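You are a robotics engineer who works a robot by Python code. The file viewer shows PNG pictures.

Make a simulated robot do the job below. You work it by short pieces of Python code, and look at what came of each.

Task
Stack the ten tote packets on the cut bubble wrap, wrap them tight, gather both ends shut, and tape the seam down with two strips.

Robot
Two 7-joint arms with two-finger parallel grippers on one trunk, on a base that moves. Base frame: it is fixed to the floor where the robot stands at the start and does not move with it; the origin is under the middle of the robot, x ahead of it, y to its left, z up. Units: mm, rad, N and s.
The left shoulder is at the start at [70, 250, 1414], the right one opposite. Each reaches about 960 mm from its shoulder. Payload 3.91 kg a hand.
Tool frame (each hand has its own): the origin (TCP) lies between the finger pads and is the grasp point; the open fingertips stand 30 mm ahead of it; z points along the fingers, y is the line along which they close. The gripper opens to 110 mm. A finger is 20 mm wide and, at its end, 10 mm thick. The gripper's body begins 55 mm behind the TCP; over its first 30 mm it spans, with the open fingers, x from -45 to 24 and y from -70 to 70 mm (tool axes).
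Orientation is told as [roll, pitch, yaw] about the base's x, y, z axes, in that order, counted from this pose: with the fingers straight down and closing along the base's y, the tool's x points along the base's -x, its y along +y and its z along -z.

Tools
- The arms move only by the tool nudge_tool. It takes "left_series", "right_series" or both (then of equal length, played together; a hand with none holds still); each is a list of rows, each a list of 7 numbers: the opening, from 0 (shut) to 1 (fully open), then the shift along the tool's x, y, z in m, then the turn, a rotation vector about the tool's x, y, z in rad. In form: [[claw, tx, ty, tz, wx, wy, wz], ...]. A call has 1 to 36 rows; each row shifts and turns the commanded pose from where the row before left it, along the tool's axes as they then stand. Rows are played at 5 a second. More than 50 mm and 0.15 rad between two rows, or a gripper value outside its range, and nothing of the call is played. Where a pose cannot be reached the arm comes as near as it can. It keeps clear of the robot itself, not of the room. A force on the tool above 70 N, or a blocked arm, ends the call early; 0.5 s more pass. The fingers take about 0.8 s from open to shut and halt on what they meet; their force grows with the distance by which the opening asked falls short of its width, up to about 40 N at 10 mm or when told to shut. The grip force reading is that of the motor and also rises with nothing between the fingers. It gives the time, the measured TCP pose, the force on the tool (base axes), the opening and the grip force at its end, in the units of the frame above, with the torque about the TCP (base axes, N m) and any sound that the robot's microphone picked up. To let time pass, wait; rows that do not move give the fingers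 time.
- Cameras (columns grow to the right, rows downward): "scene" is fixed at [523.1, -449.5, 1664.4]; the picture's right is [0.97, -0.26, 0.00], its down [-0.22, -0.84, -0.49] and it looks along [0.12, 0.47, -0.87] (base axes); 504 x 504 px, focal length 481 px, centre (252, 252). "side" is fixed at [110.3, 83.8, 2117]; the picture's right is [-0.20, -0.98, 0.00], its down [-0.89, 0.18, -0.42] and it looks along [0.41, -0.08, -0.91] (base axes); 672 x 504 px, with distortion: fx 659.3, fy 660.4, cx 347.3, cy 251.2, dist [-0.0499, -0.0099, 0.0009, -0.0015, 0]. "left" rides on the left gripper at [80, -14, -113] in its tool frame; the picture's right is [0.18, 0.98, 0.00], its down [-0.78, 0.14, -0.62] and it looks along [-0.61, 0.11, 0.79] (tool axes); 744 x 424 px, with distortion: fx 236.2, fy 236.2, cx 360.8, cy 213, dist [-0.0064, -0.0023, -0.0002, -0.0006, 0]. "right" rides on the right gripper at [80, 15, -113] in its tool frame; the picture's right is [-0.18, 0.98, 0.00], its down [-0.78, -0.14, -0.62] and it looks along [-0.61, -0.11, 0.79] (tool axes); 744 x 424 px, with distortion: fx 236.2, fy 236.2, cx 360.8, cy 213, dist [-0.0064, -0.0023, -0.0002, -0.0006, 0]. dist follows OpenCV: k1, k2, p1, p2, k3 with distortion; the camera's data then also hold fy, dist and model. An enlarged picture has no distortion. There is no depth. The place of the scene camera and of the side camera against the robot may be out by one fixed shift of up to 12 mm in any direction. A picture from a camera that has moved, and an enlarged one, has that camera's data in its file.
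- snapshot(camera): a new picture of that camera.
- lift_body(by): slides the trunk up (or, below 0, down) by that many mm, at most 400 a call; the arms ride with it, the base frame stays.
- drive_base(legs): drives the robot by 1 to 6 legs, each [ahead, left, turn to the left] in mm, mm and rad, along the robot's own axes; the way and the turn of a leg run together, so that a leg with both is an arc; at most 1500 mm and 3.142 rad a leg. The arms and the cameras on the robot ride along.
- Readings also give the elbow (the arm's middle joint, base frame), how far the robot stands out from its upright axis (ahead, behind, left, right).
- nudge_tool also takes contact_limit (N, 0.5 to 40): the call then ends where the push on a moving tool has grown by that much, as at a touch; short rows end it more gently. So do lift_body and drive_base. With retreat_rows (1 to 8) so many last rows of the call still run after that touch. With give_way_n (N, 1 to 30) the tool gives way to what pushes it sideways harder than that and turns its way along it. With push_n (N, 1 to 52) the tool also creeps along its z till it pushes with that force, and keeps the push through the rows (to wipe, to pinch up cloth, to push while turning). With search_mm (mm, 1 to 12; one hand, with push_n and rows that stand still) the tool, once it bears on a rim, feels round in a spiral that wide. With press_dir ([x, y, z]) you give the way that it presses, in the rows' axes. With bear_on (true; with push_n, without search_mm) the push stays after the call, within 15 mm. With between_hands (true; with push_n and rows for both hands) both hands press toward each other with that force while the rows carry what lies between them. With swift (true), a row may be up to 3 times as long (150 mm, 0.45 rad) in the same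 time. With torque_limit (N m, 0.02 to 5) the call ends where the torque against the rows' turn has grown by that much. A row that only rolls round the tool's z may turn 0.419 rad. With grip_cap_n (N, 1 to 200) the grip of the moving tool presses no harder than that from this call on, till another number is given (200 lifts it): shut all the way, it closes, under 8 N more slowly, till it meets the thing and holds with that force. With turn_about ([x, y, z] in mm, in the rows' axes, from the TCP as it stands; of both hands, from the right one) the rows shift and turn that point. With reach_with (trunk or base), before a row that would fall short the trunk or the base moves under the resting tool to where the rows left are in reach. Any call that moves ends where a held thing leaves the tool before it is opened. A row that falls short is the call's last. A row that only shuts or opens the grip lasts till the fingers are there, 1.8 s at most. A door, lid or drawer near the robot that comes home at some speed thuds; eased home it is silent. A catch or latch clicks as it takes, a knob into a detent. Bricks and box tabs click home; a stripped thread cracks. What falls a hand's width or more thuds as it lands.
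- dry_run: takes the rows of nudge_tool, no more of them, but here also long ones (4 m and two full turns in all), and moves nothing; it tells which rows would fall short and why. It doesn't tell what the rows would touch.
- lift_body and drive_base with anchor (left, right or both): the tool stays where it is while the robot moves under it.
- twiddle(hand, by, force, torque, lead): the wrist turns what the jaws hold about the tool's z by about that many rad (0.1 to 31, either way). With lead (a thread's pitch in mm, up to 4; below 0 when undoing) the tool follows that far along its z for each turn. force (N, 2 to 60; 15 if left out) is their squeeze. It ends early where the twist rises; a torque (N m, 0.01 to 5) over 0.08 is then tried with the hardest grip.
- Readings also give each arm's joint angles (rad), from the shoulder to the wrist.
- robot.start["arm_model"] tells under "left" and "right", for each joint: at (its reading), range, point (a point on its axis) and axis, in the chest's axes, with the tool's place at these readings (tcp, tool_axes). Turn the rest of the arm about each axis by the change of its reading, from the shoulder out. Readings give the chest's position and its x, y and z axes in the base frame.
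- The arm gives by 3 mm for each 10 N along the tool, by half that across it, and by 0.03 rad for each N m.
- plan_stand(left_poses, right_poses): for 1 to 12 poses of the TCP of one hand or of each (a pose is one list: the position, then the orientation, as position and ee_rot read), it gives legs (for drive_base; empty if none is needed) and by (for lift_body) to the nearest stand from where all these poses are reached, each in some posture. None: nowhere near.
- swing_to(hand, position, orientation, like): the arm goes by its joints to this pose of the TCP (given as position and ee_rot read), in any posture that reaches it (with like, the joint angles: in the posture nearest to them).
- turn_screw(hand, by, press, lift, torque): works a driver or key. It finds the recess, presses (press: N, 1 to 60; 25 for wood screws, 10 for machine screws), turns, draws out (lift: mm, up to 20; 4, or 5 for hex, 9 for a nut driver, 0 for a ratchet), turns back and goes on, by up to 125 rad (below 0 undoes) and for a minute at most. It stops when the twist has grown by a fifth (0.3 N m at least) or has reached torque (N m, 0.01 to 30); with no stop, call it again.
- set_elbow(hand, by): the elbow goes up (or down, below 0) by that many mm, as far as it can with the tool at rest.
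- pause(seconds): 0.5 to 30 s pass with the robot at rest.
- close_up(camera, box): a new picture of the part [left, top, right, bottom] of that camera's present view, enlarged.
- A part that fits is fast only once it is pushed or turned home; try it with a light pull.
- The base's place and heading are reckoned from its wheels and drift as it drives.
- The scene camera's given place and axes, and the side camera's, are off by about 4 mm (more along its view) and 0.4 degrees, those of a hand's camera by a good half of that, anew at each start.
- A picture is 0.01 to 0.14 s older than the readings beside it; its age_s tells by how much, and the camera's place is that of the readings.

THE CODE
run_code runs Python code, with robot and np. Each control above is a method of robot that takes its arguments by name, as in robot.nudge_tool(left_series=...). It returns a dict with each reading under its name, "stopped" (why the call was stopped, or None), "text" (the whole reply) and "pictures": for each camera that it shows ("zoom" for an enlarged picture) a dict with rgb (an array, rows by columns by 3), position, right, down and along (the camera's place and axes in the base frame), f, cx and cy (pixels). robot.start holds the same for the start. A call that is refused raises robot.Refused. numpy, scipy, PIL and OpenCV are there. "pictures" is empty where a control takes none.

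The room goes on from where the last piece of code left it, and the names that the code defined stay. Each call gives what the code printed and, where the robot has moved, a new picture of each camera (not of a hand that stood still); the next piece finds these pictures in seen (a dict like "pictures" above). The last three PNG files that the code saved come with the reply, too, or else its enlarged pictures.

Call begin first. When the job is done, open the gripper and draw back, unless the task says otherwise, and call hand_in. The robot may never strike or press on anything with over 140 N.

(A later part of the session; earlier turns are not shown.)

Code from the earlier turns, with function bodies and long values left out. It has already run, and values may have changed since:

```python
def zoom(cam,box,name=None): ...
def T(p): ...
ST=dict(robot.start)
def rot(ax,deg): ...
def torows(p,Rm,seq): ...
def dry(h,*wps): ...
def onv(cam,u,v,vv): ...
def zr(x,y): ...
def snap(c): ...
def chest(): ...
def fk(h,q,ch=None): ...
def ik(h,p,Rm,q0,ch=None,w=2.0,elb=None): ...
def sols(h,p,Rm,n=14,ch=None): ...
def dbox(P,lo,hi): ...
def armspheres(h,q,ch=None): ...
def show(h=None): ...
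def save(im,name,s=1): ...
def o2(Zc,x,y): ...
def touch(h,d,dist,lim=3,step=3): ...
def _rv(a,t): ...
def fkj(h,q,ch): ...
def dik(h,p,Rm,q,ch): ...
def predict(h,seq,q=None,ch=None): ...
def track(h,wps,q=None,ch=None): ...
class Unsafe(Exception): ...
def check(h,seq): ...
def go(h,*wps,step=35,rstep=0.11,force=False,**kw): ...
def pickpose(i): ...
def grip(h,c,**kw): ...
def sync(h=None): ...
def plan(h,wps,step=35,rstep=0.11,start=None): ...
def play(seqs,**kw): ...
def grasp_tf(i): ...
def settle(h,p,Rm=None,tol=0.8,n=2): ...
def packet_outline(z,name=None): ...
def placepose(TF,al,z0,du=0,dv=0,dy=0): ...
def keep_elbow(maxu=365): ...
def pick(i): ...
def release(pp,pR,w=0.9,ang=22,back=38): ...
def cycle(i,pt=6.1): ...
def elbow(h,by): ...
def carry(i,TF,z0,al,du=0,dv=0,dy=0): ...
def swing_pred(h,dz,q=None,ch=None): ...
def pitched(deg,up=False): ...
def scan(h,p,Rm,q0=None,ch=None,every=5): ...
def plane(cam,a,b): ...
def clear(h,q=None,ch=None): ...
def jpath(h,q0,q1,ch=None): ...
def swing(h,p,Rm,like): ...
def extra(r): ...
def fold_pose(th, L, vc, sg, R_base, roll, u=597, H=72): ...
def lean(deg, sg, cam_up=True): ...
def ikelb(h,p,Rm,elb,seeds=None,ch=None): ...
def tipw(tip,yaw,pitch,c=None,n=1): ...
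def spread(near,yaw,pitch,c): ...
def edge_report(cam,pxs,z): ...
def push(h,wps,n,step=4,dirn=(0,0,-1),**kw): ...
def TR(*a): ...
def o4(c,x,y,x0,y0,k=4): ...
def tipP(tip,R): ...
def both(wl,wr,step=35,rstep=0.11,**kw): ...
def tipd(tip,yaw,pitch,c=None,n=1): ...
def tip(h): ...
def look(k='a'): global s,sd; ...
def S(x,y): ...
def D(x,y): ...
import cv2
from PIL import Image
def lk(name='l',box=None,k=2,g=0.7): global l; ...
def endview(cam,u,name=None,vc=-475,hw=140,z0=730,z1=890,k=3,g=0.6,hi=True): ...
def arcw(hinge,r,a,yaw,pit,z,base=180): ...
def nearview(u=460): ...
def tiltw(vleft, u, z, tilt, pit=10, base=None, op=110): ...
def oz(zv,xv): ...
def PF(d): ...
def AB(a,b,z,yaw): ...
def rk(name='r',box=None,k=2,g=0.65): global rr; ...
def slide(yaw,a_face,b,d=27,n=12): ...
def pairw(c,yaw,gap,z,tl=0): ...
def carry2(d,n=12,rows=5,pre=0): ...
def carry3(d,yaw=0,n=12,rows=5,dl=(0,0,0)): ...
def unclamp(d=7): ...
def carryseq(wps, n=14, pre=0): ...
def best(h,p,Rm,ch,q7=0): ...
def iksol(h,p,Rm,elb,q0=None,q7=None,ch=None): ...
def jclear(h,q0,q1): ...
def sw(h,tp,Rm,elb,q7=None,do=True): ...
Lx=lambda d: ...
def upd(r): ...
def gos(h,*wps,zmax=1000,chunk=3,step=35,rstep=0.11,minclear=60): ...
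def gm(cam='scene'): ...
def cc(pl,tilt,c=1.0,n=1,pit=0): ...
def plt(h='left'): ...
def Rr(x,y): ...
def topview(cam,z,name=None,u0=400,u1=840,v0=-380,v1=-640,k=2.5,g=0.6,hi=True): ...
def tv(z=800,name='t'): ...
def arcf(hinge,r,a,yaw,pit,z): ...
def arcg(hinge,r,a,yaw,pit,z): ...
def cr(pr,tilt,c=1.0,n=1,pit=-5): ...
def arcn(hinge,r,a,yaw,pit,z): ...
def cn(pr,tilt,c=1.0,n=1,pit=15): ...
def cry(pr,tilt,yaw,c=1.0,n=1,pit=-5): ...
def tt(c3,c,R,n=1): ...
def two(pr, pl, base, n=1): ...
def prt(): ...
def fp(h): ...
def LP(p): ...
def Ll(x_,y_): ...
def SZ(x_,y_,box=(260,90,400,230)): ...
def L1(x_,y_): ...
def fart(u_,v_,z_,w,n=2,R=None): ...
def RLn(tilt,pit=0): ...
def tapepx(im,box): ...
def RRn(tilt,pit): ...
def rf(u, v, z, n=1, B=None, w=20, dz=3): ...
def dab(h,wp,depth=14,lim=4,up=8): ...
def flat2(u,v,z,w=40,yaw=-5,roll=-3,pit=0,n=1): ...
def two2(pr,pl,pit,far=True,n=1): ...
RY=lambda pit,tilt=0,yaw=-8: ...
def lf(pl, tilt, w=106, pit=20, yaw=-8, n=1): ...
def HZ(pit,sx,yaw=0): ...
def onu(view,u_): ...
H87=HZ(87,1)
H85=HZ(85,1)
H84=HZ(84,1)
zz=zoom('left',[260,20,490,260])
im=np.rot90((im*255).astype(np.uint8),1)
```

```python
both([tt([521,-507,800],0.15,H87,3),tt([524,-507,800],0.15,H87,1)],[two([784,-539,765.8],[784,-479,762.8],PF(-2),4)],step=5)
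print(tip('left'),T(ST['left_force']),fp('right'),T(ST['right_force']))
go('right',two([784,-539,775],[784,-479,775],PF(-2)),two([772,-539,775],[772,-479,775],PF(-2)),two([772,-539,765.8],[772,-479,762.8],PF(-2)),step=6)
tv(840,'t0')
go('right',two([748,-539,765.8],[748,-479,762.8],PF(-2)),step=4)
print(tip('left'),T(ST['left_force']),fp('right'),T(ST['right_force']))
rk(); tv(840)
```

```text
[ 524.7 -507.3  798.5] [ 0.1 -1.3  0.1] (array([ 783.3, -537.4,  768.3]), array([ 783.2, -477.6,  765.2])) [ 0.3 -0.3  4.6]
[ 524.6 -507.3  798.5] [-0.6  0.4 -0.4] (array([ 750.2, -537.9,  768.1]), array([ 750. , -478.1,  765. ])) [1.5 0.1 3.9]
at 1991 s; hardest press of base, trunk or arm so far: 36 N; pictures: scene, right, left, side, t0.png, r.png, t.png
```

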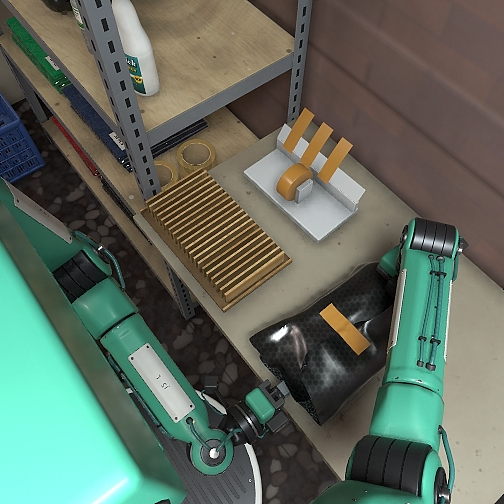

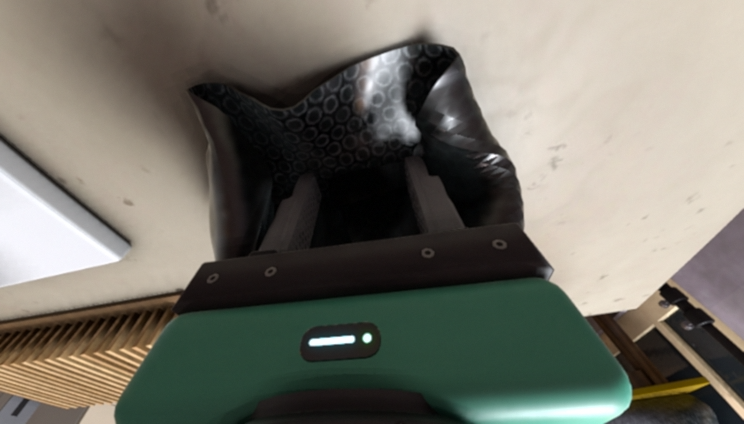

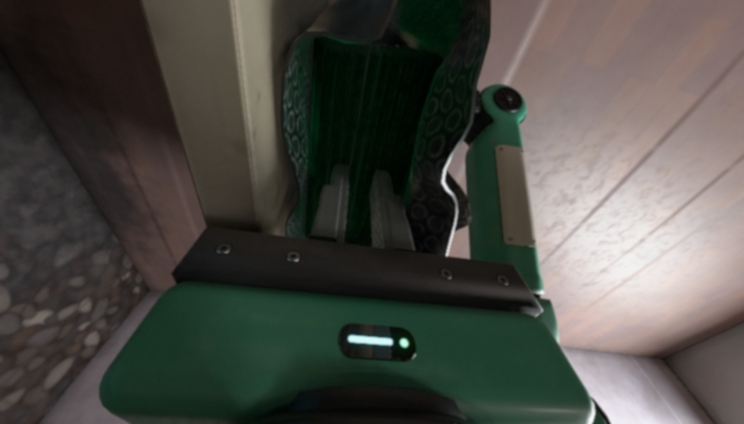

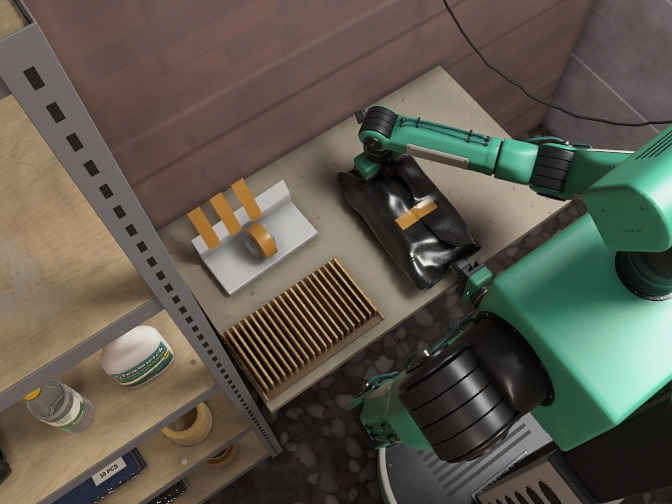

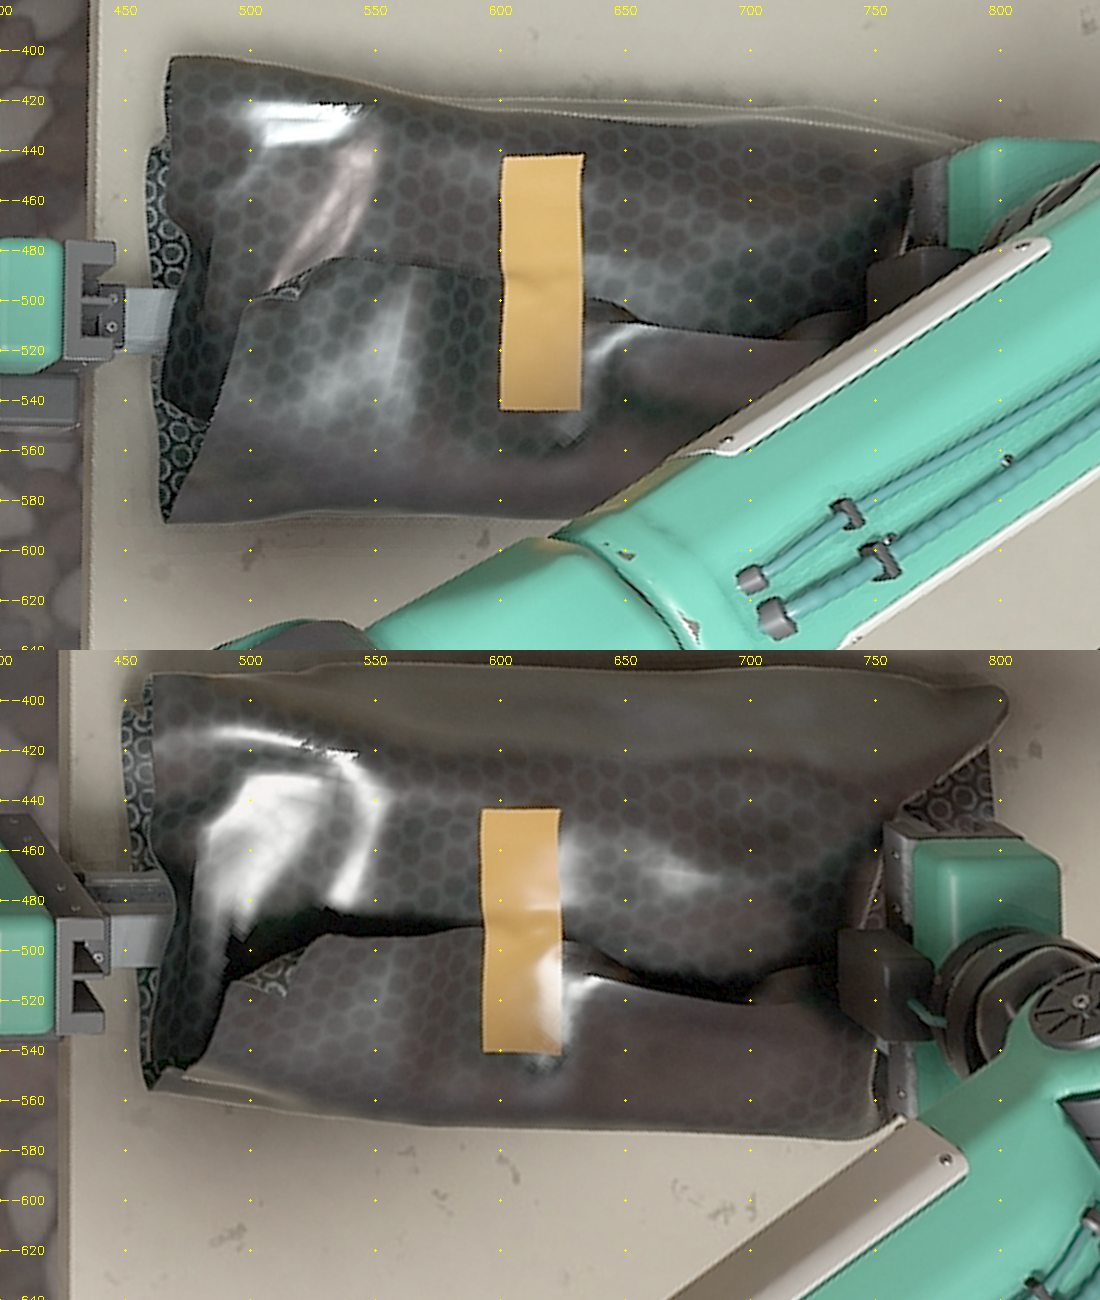

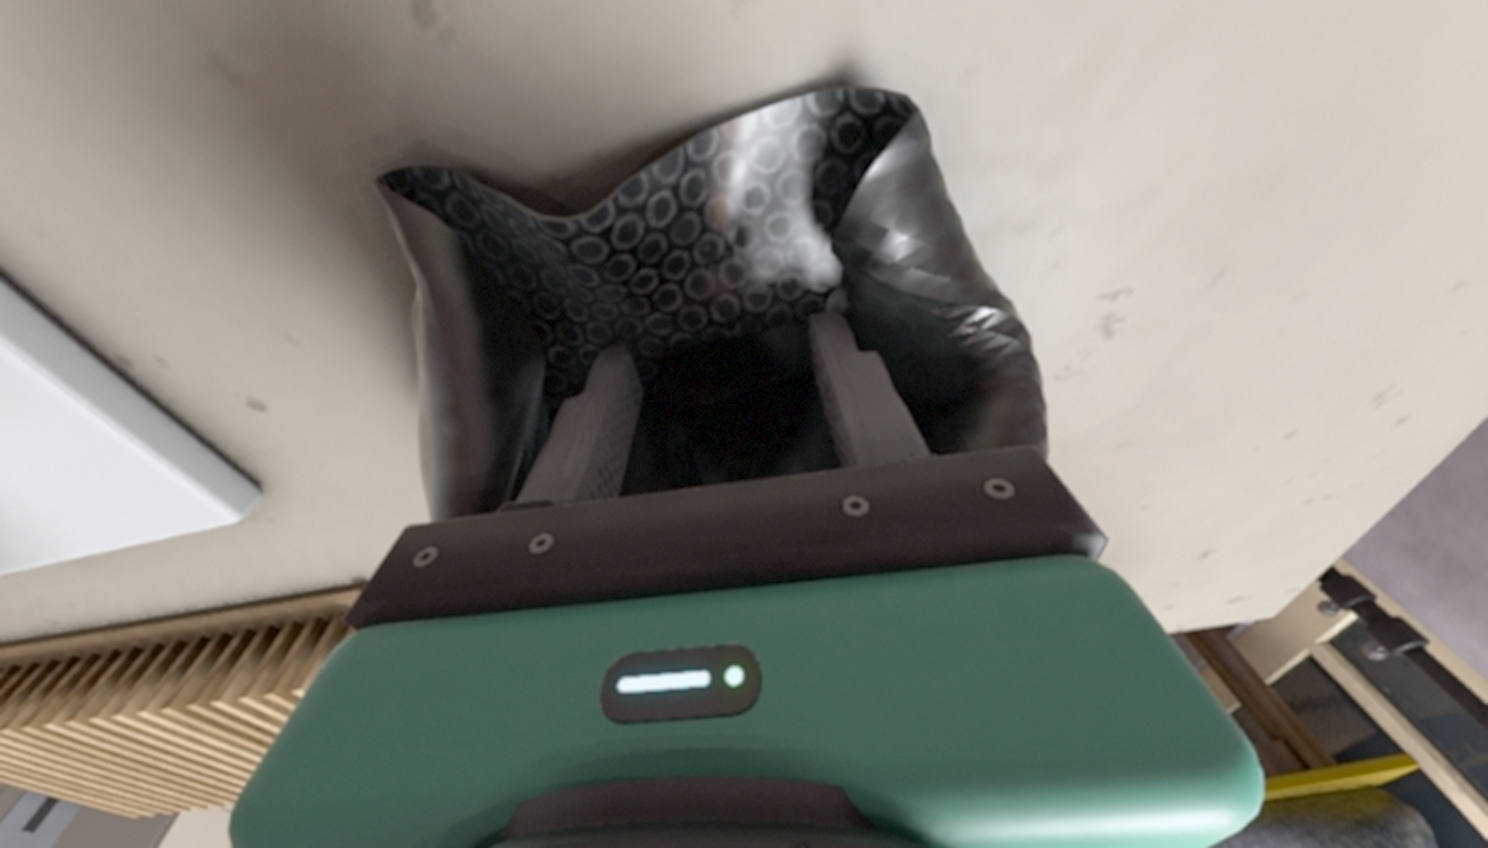

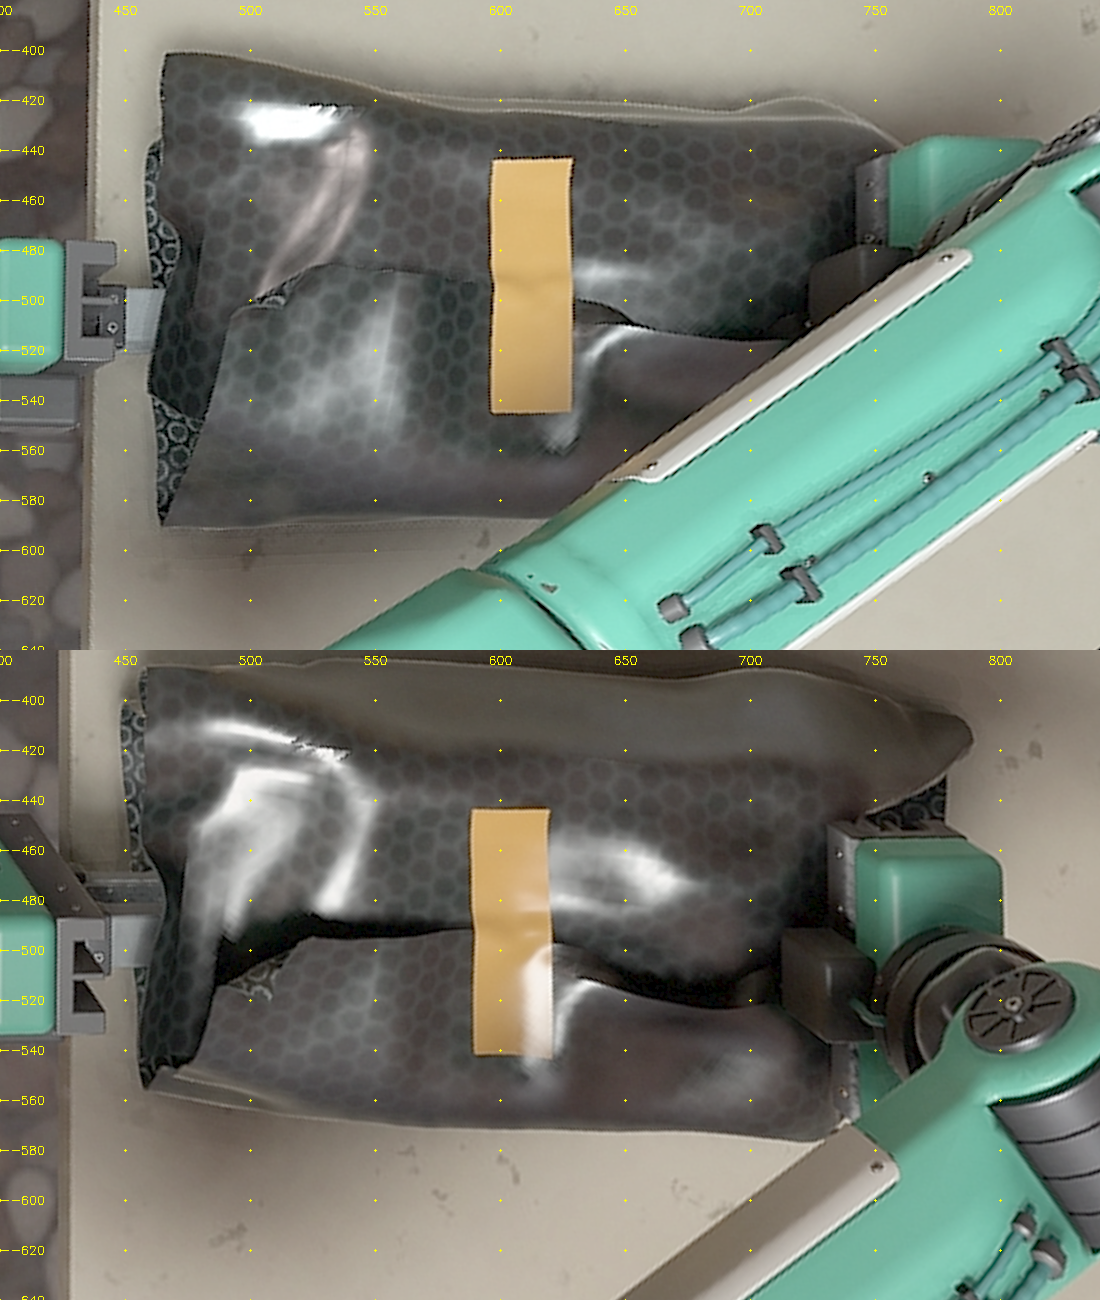

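```python
show()
go('right',two([772,-539,765.8],[772,-479,762.8],PF(-2)),step=6)
both([tt([490,-507,800],0.15,H87,3)],[two([772,-539,774],[772,-479,774],PF(-1),2)],step=15)
go('right',two([745,-537,774],[745,-477,774],PF(0)),step=8)
go('right',two([716,-537,774],[716,-477,774],PF(0)),step=5)
print(fp('right'),T(ST['right_force']))
go('right',two([748,-537,776],[748,-477,776],PF(-1)),step=10)
lk(); rk(); tv(840)
```

```text
left p [ 494.6 -507.2  800. ] z [1.0, -0.0, -0.05] y [0.05, 0.0, 1.0] w 16.7 g 0.2 F [-0.6  0.4 -0.4] elb [ 285.4 -159.6  945.4] q [0.23, 0.09, -1.61, 1.35, -1.3, -1.52, 0.31] {'table': 9}
right p [ 751.1 -506.4  796.5] z [-0.03, -0.05, -1.0] y [0.0, -1.0, 0.05] w 59.9 g 0.0 F [1.5 0.1 3.9] elb [ 448.1 -700.8 1027.4] q [0.66, 0.1, -0.81, 1.06, 0.5, -1.57, -2.52] {'table': 83, 'wall': 82}
(array([ 714. , -537.1,  775.3]), array([ 713.8, -477.2,  775.3])) [0.3 0.3 0.6]
at 1998 s; hardest press of base, trunk or arm so far: 36 N; pictures: scene, right, left, side, l.png, r.png, t.png
```

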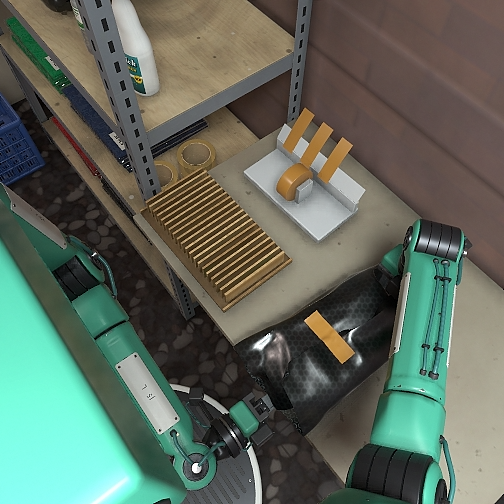

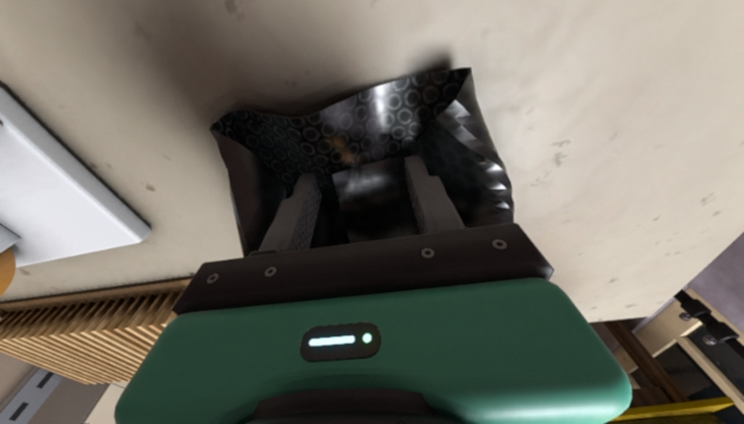

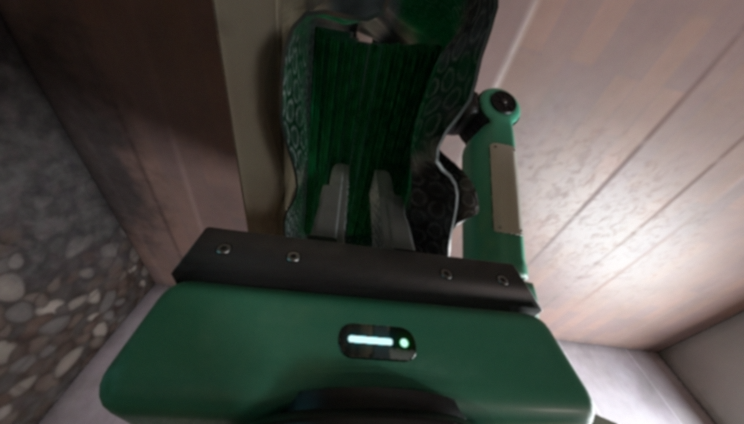

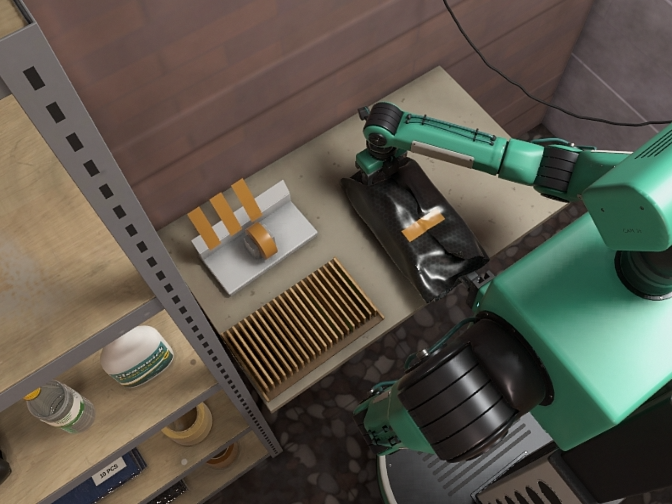

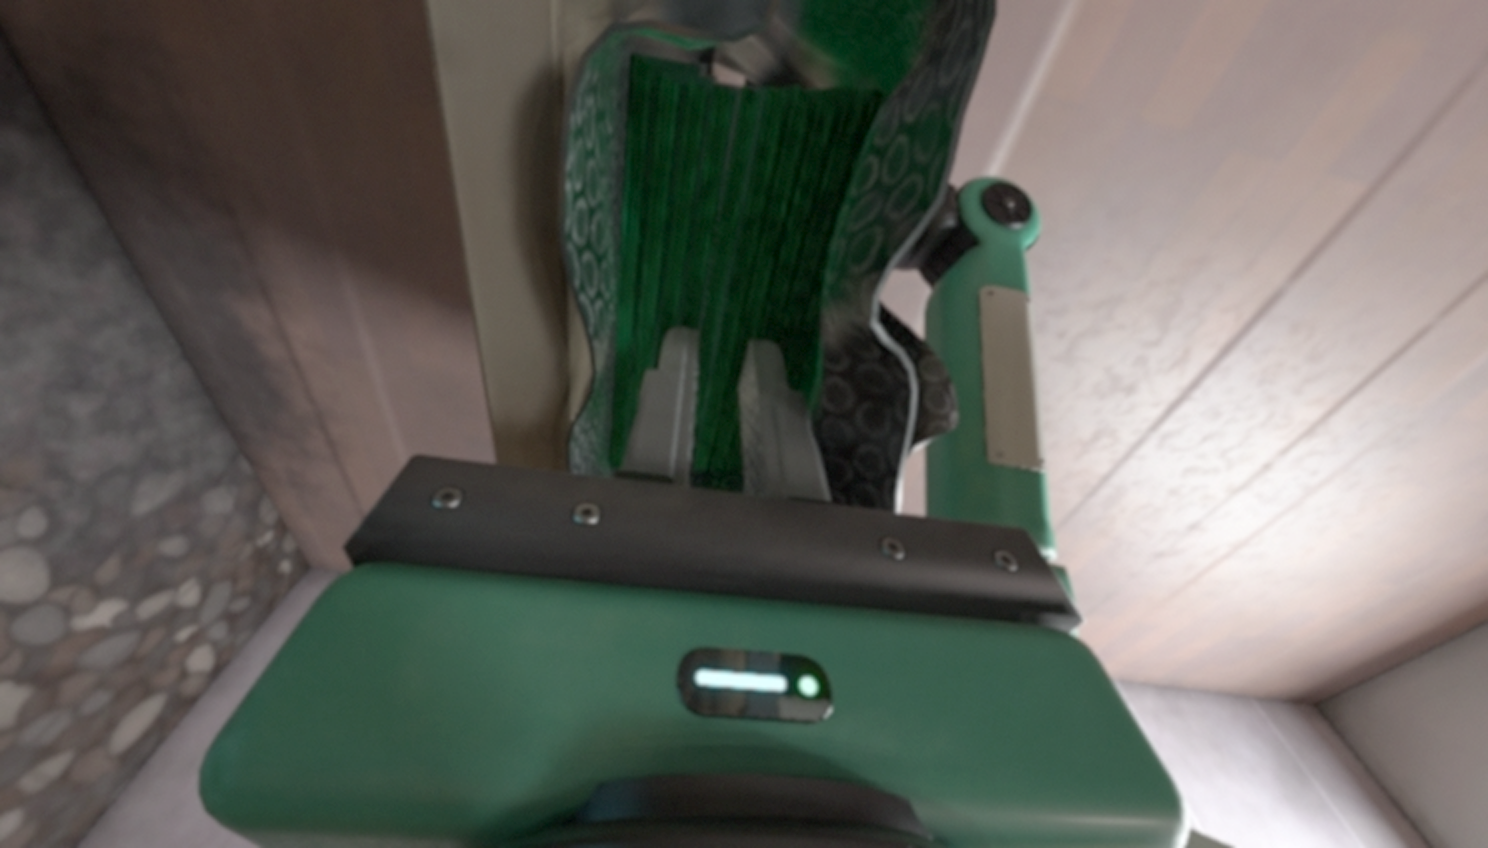

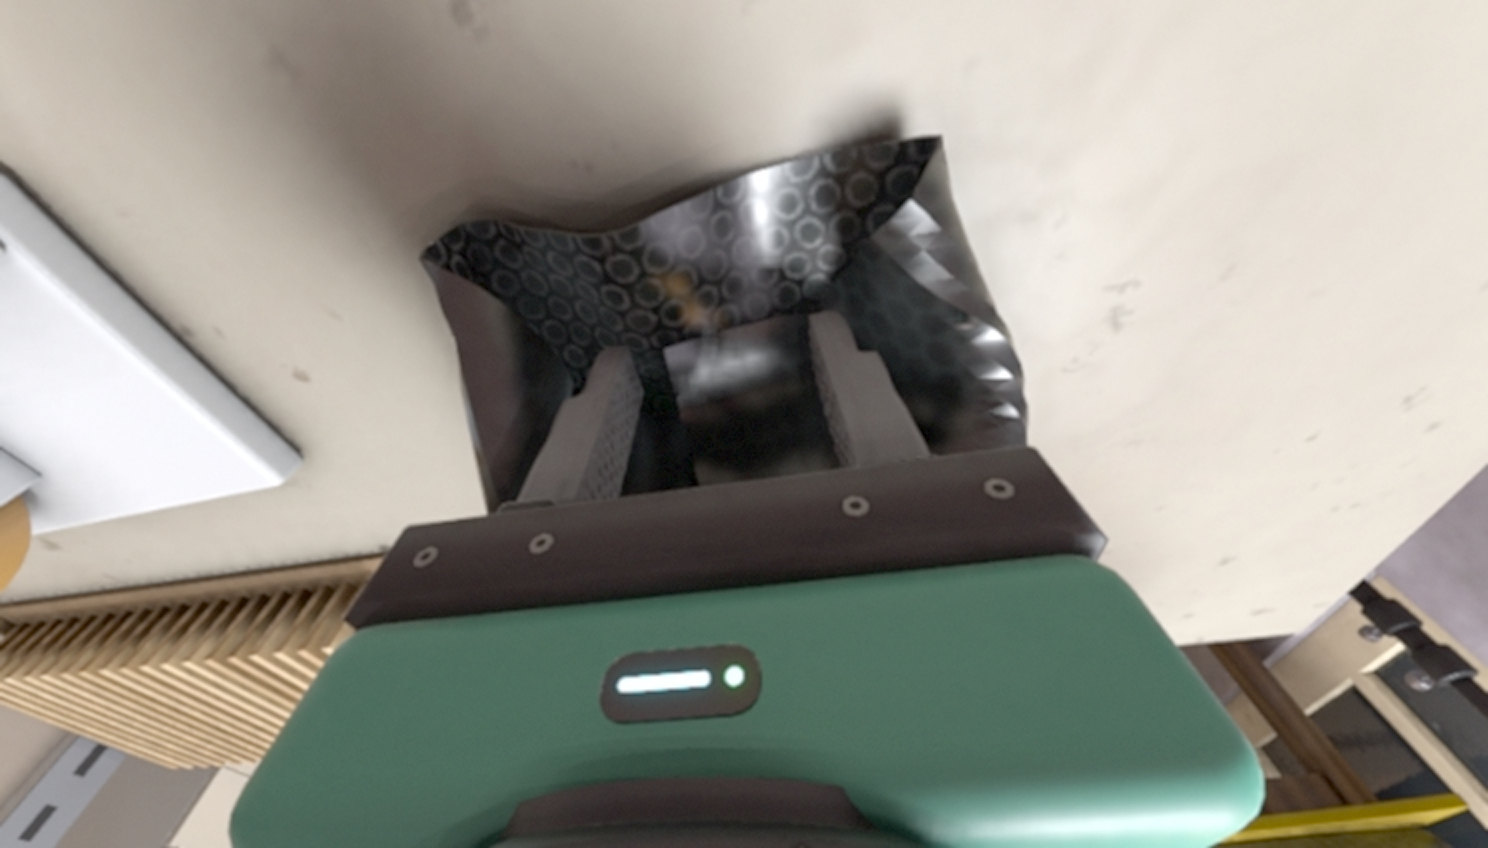

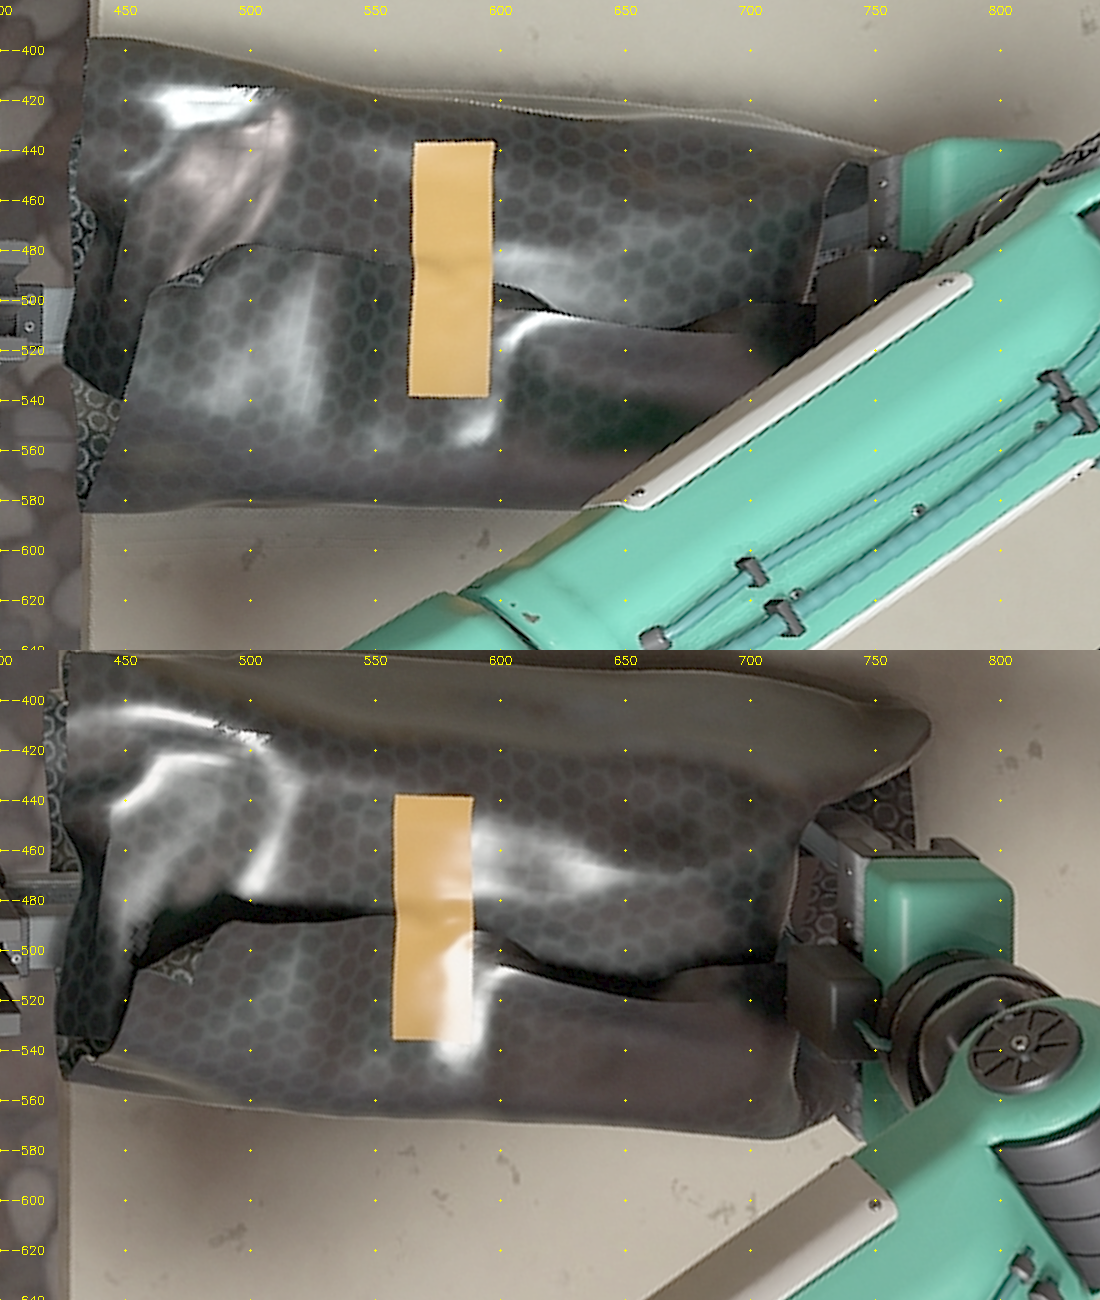

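```python
go('right',two([746,-537,766],[746,-477,762.8],PF(-1)),step=5)
print(fp('right'),T(ST['right_force']))
for u_ in (505,519):
    r=go('left',tt([u_,-504,798],0.15,H87),step=4,contact_limit=8); print(tip('left'),T(ST['left_force']),T(ST['right_force']))
    if r['stopped']: break
go('right',two([748,-537,778],[748,-477,778],PF(-1)),step=6)
lk(); rk(); tv(840)
```

```text
(array([ 747.3, -536.1,  766.6]), array([ 747.4, -476.3,  763.5])) [ 0.3 -0.1  4.2]
[ 505.4 -503.3  798.6] [-0.2 -0.1  2.1] [-0.5  0.4  4.4]
[ 517.9 -503.1  797.9] [-1.  -0.1 -1.4] [0.4 0.1 5. ]
at 2004 s; hardest press of base, trunk or arm so far: 36 N; pictures: scene, left, side, l.png, r.png, t.png
```

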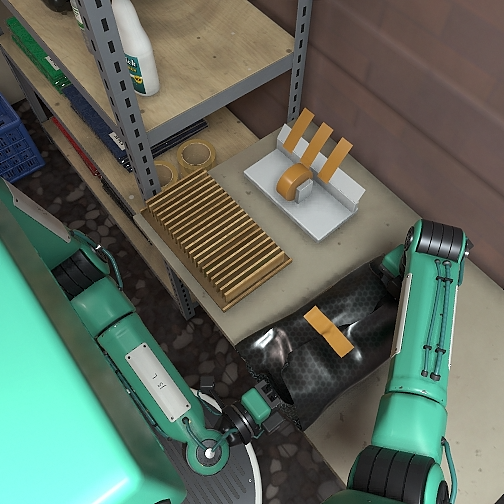

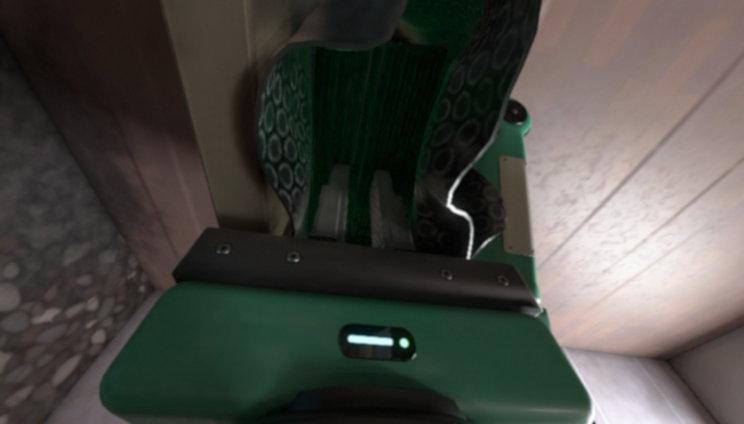

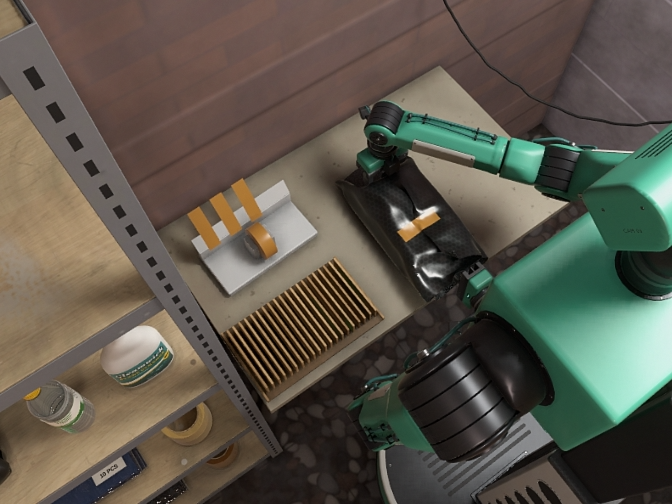

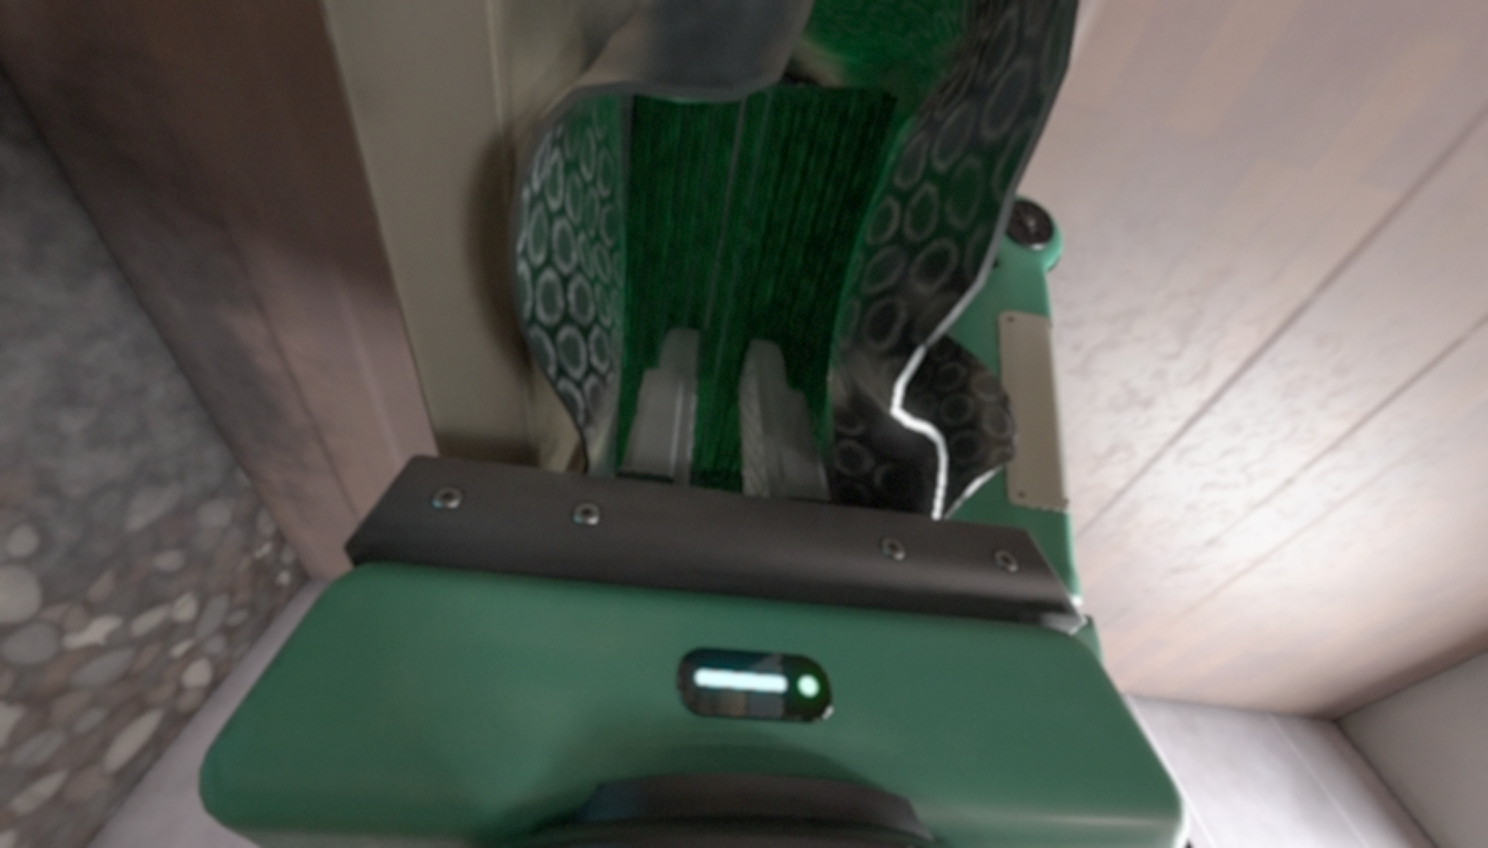

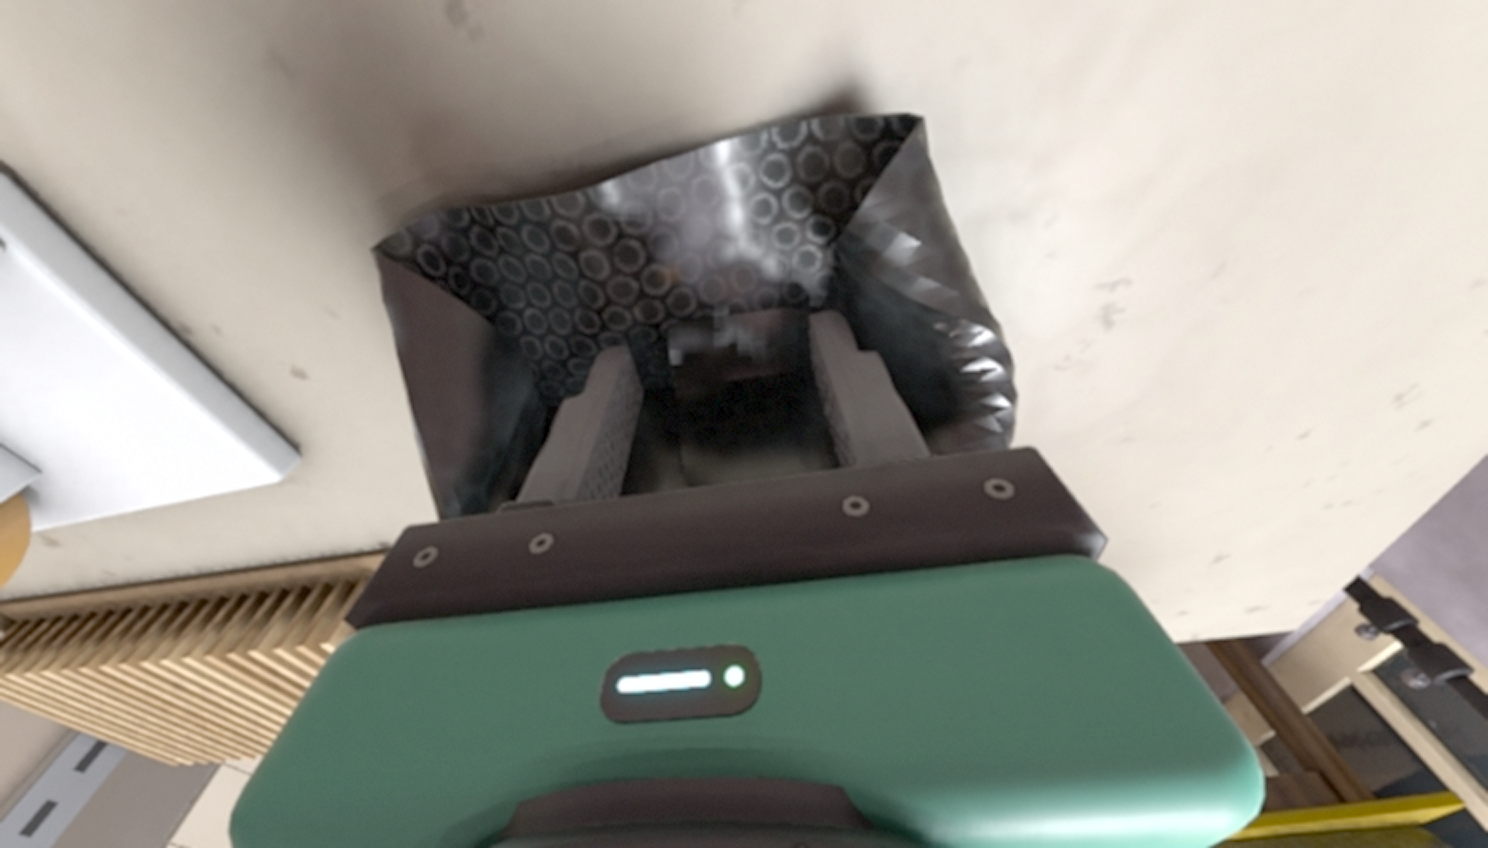

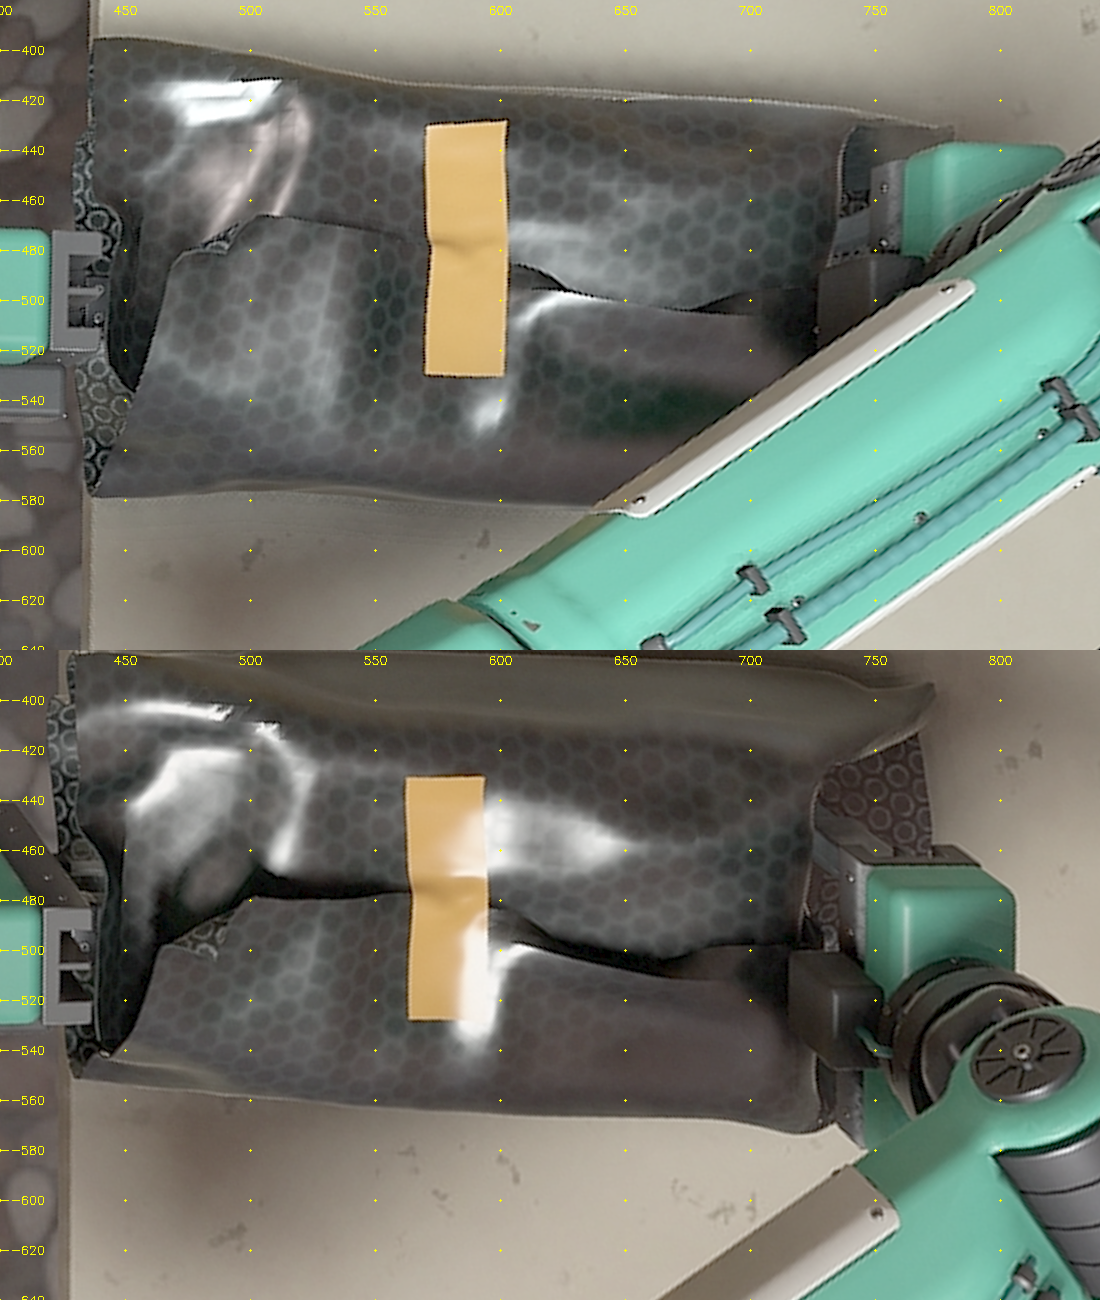

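```python
go('left',tt([395,-504,799],0.15,H87),step=20)
gos('left',tt([378,-502,815],0.4,pitched(16)),tt([395,-498,895],0.42,pitched(12)),tt([470,-497,885],0.42,pitched(6)),zmax=960)
go('right',two([742,-535,776],[742,-475,776],PF(-1)),step=6)
go('left',tt([476,-497,850],0.42,pitched(6),3),tt([484,-497,820],0.42,pitched(5),3),tt([493,-497,792],0.42,pitched(4),3),step=12)
print(T(ST['left_force']))
go('left',tt([498,-497,773],0.42,pitched(3),3),step=6,contact_limit=6)
show()
lk(); rk(); tv(840)
```

```text
[-0.4 -0.   0.4]
left p [ 496.9 -497.1  803.4] z [0.04, 0.0, -1.0] y [-0.0, 1.0, 0.0] w 45.9 g 0.1 F [-0.4  0.2  1.9] elb [ 219.5 -241.7  938.3] q [0.03, -0.13, -0.77, 1.66, -0.11, -1.74, 0.76] {'table': 93}
right p [ 743.1 -504.5  805.9] z [-0.02, 0.0, -1.0] y [-0.0, -1.0, -0.0] w 59.9 g 0.1 F [ 0.1 -0.1  0.1] elb [ 439.7 -716.7 1020.7] q [0.63, 0.12, -0.78, 1.15, 0.52, -1.57, -2.52] {'table': 97, 'wall': 91}
at 2020 s; hardest press of base, trunk or arm so far: 36 N; pictures: scene, right, left, side, l.png, r.png, t.png
```

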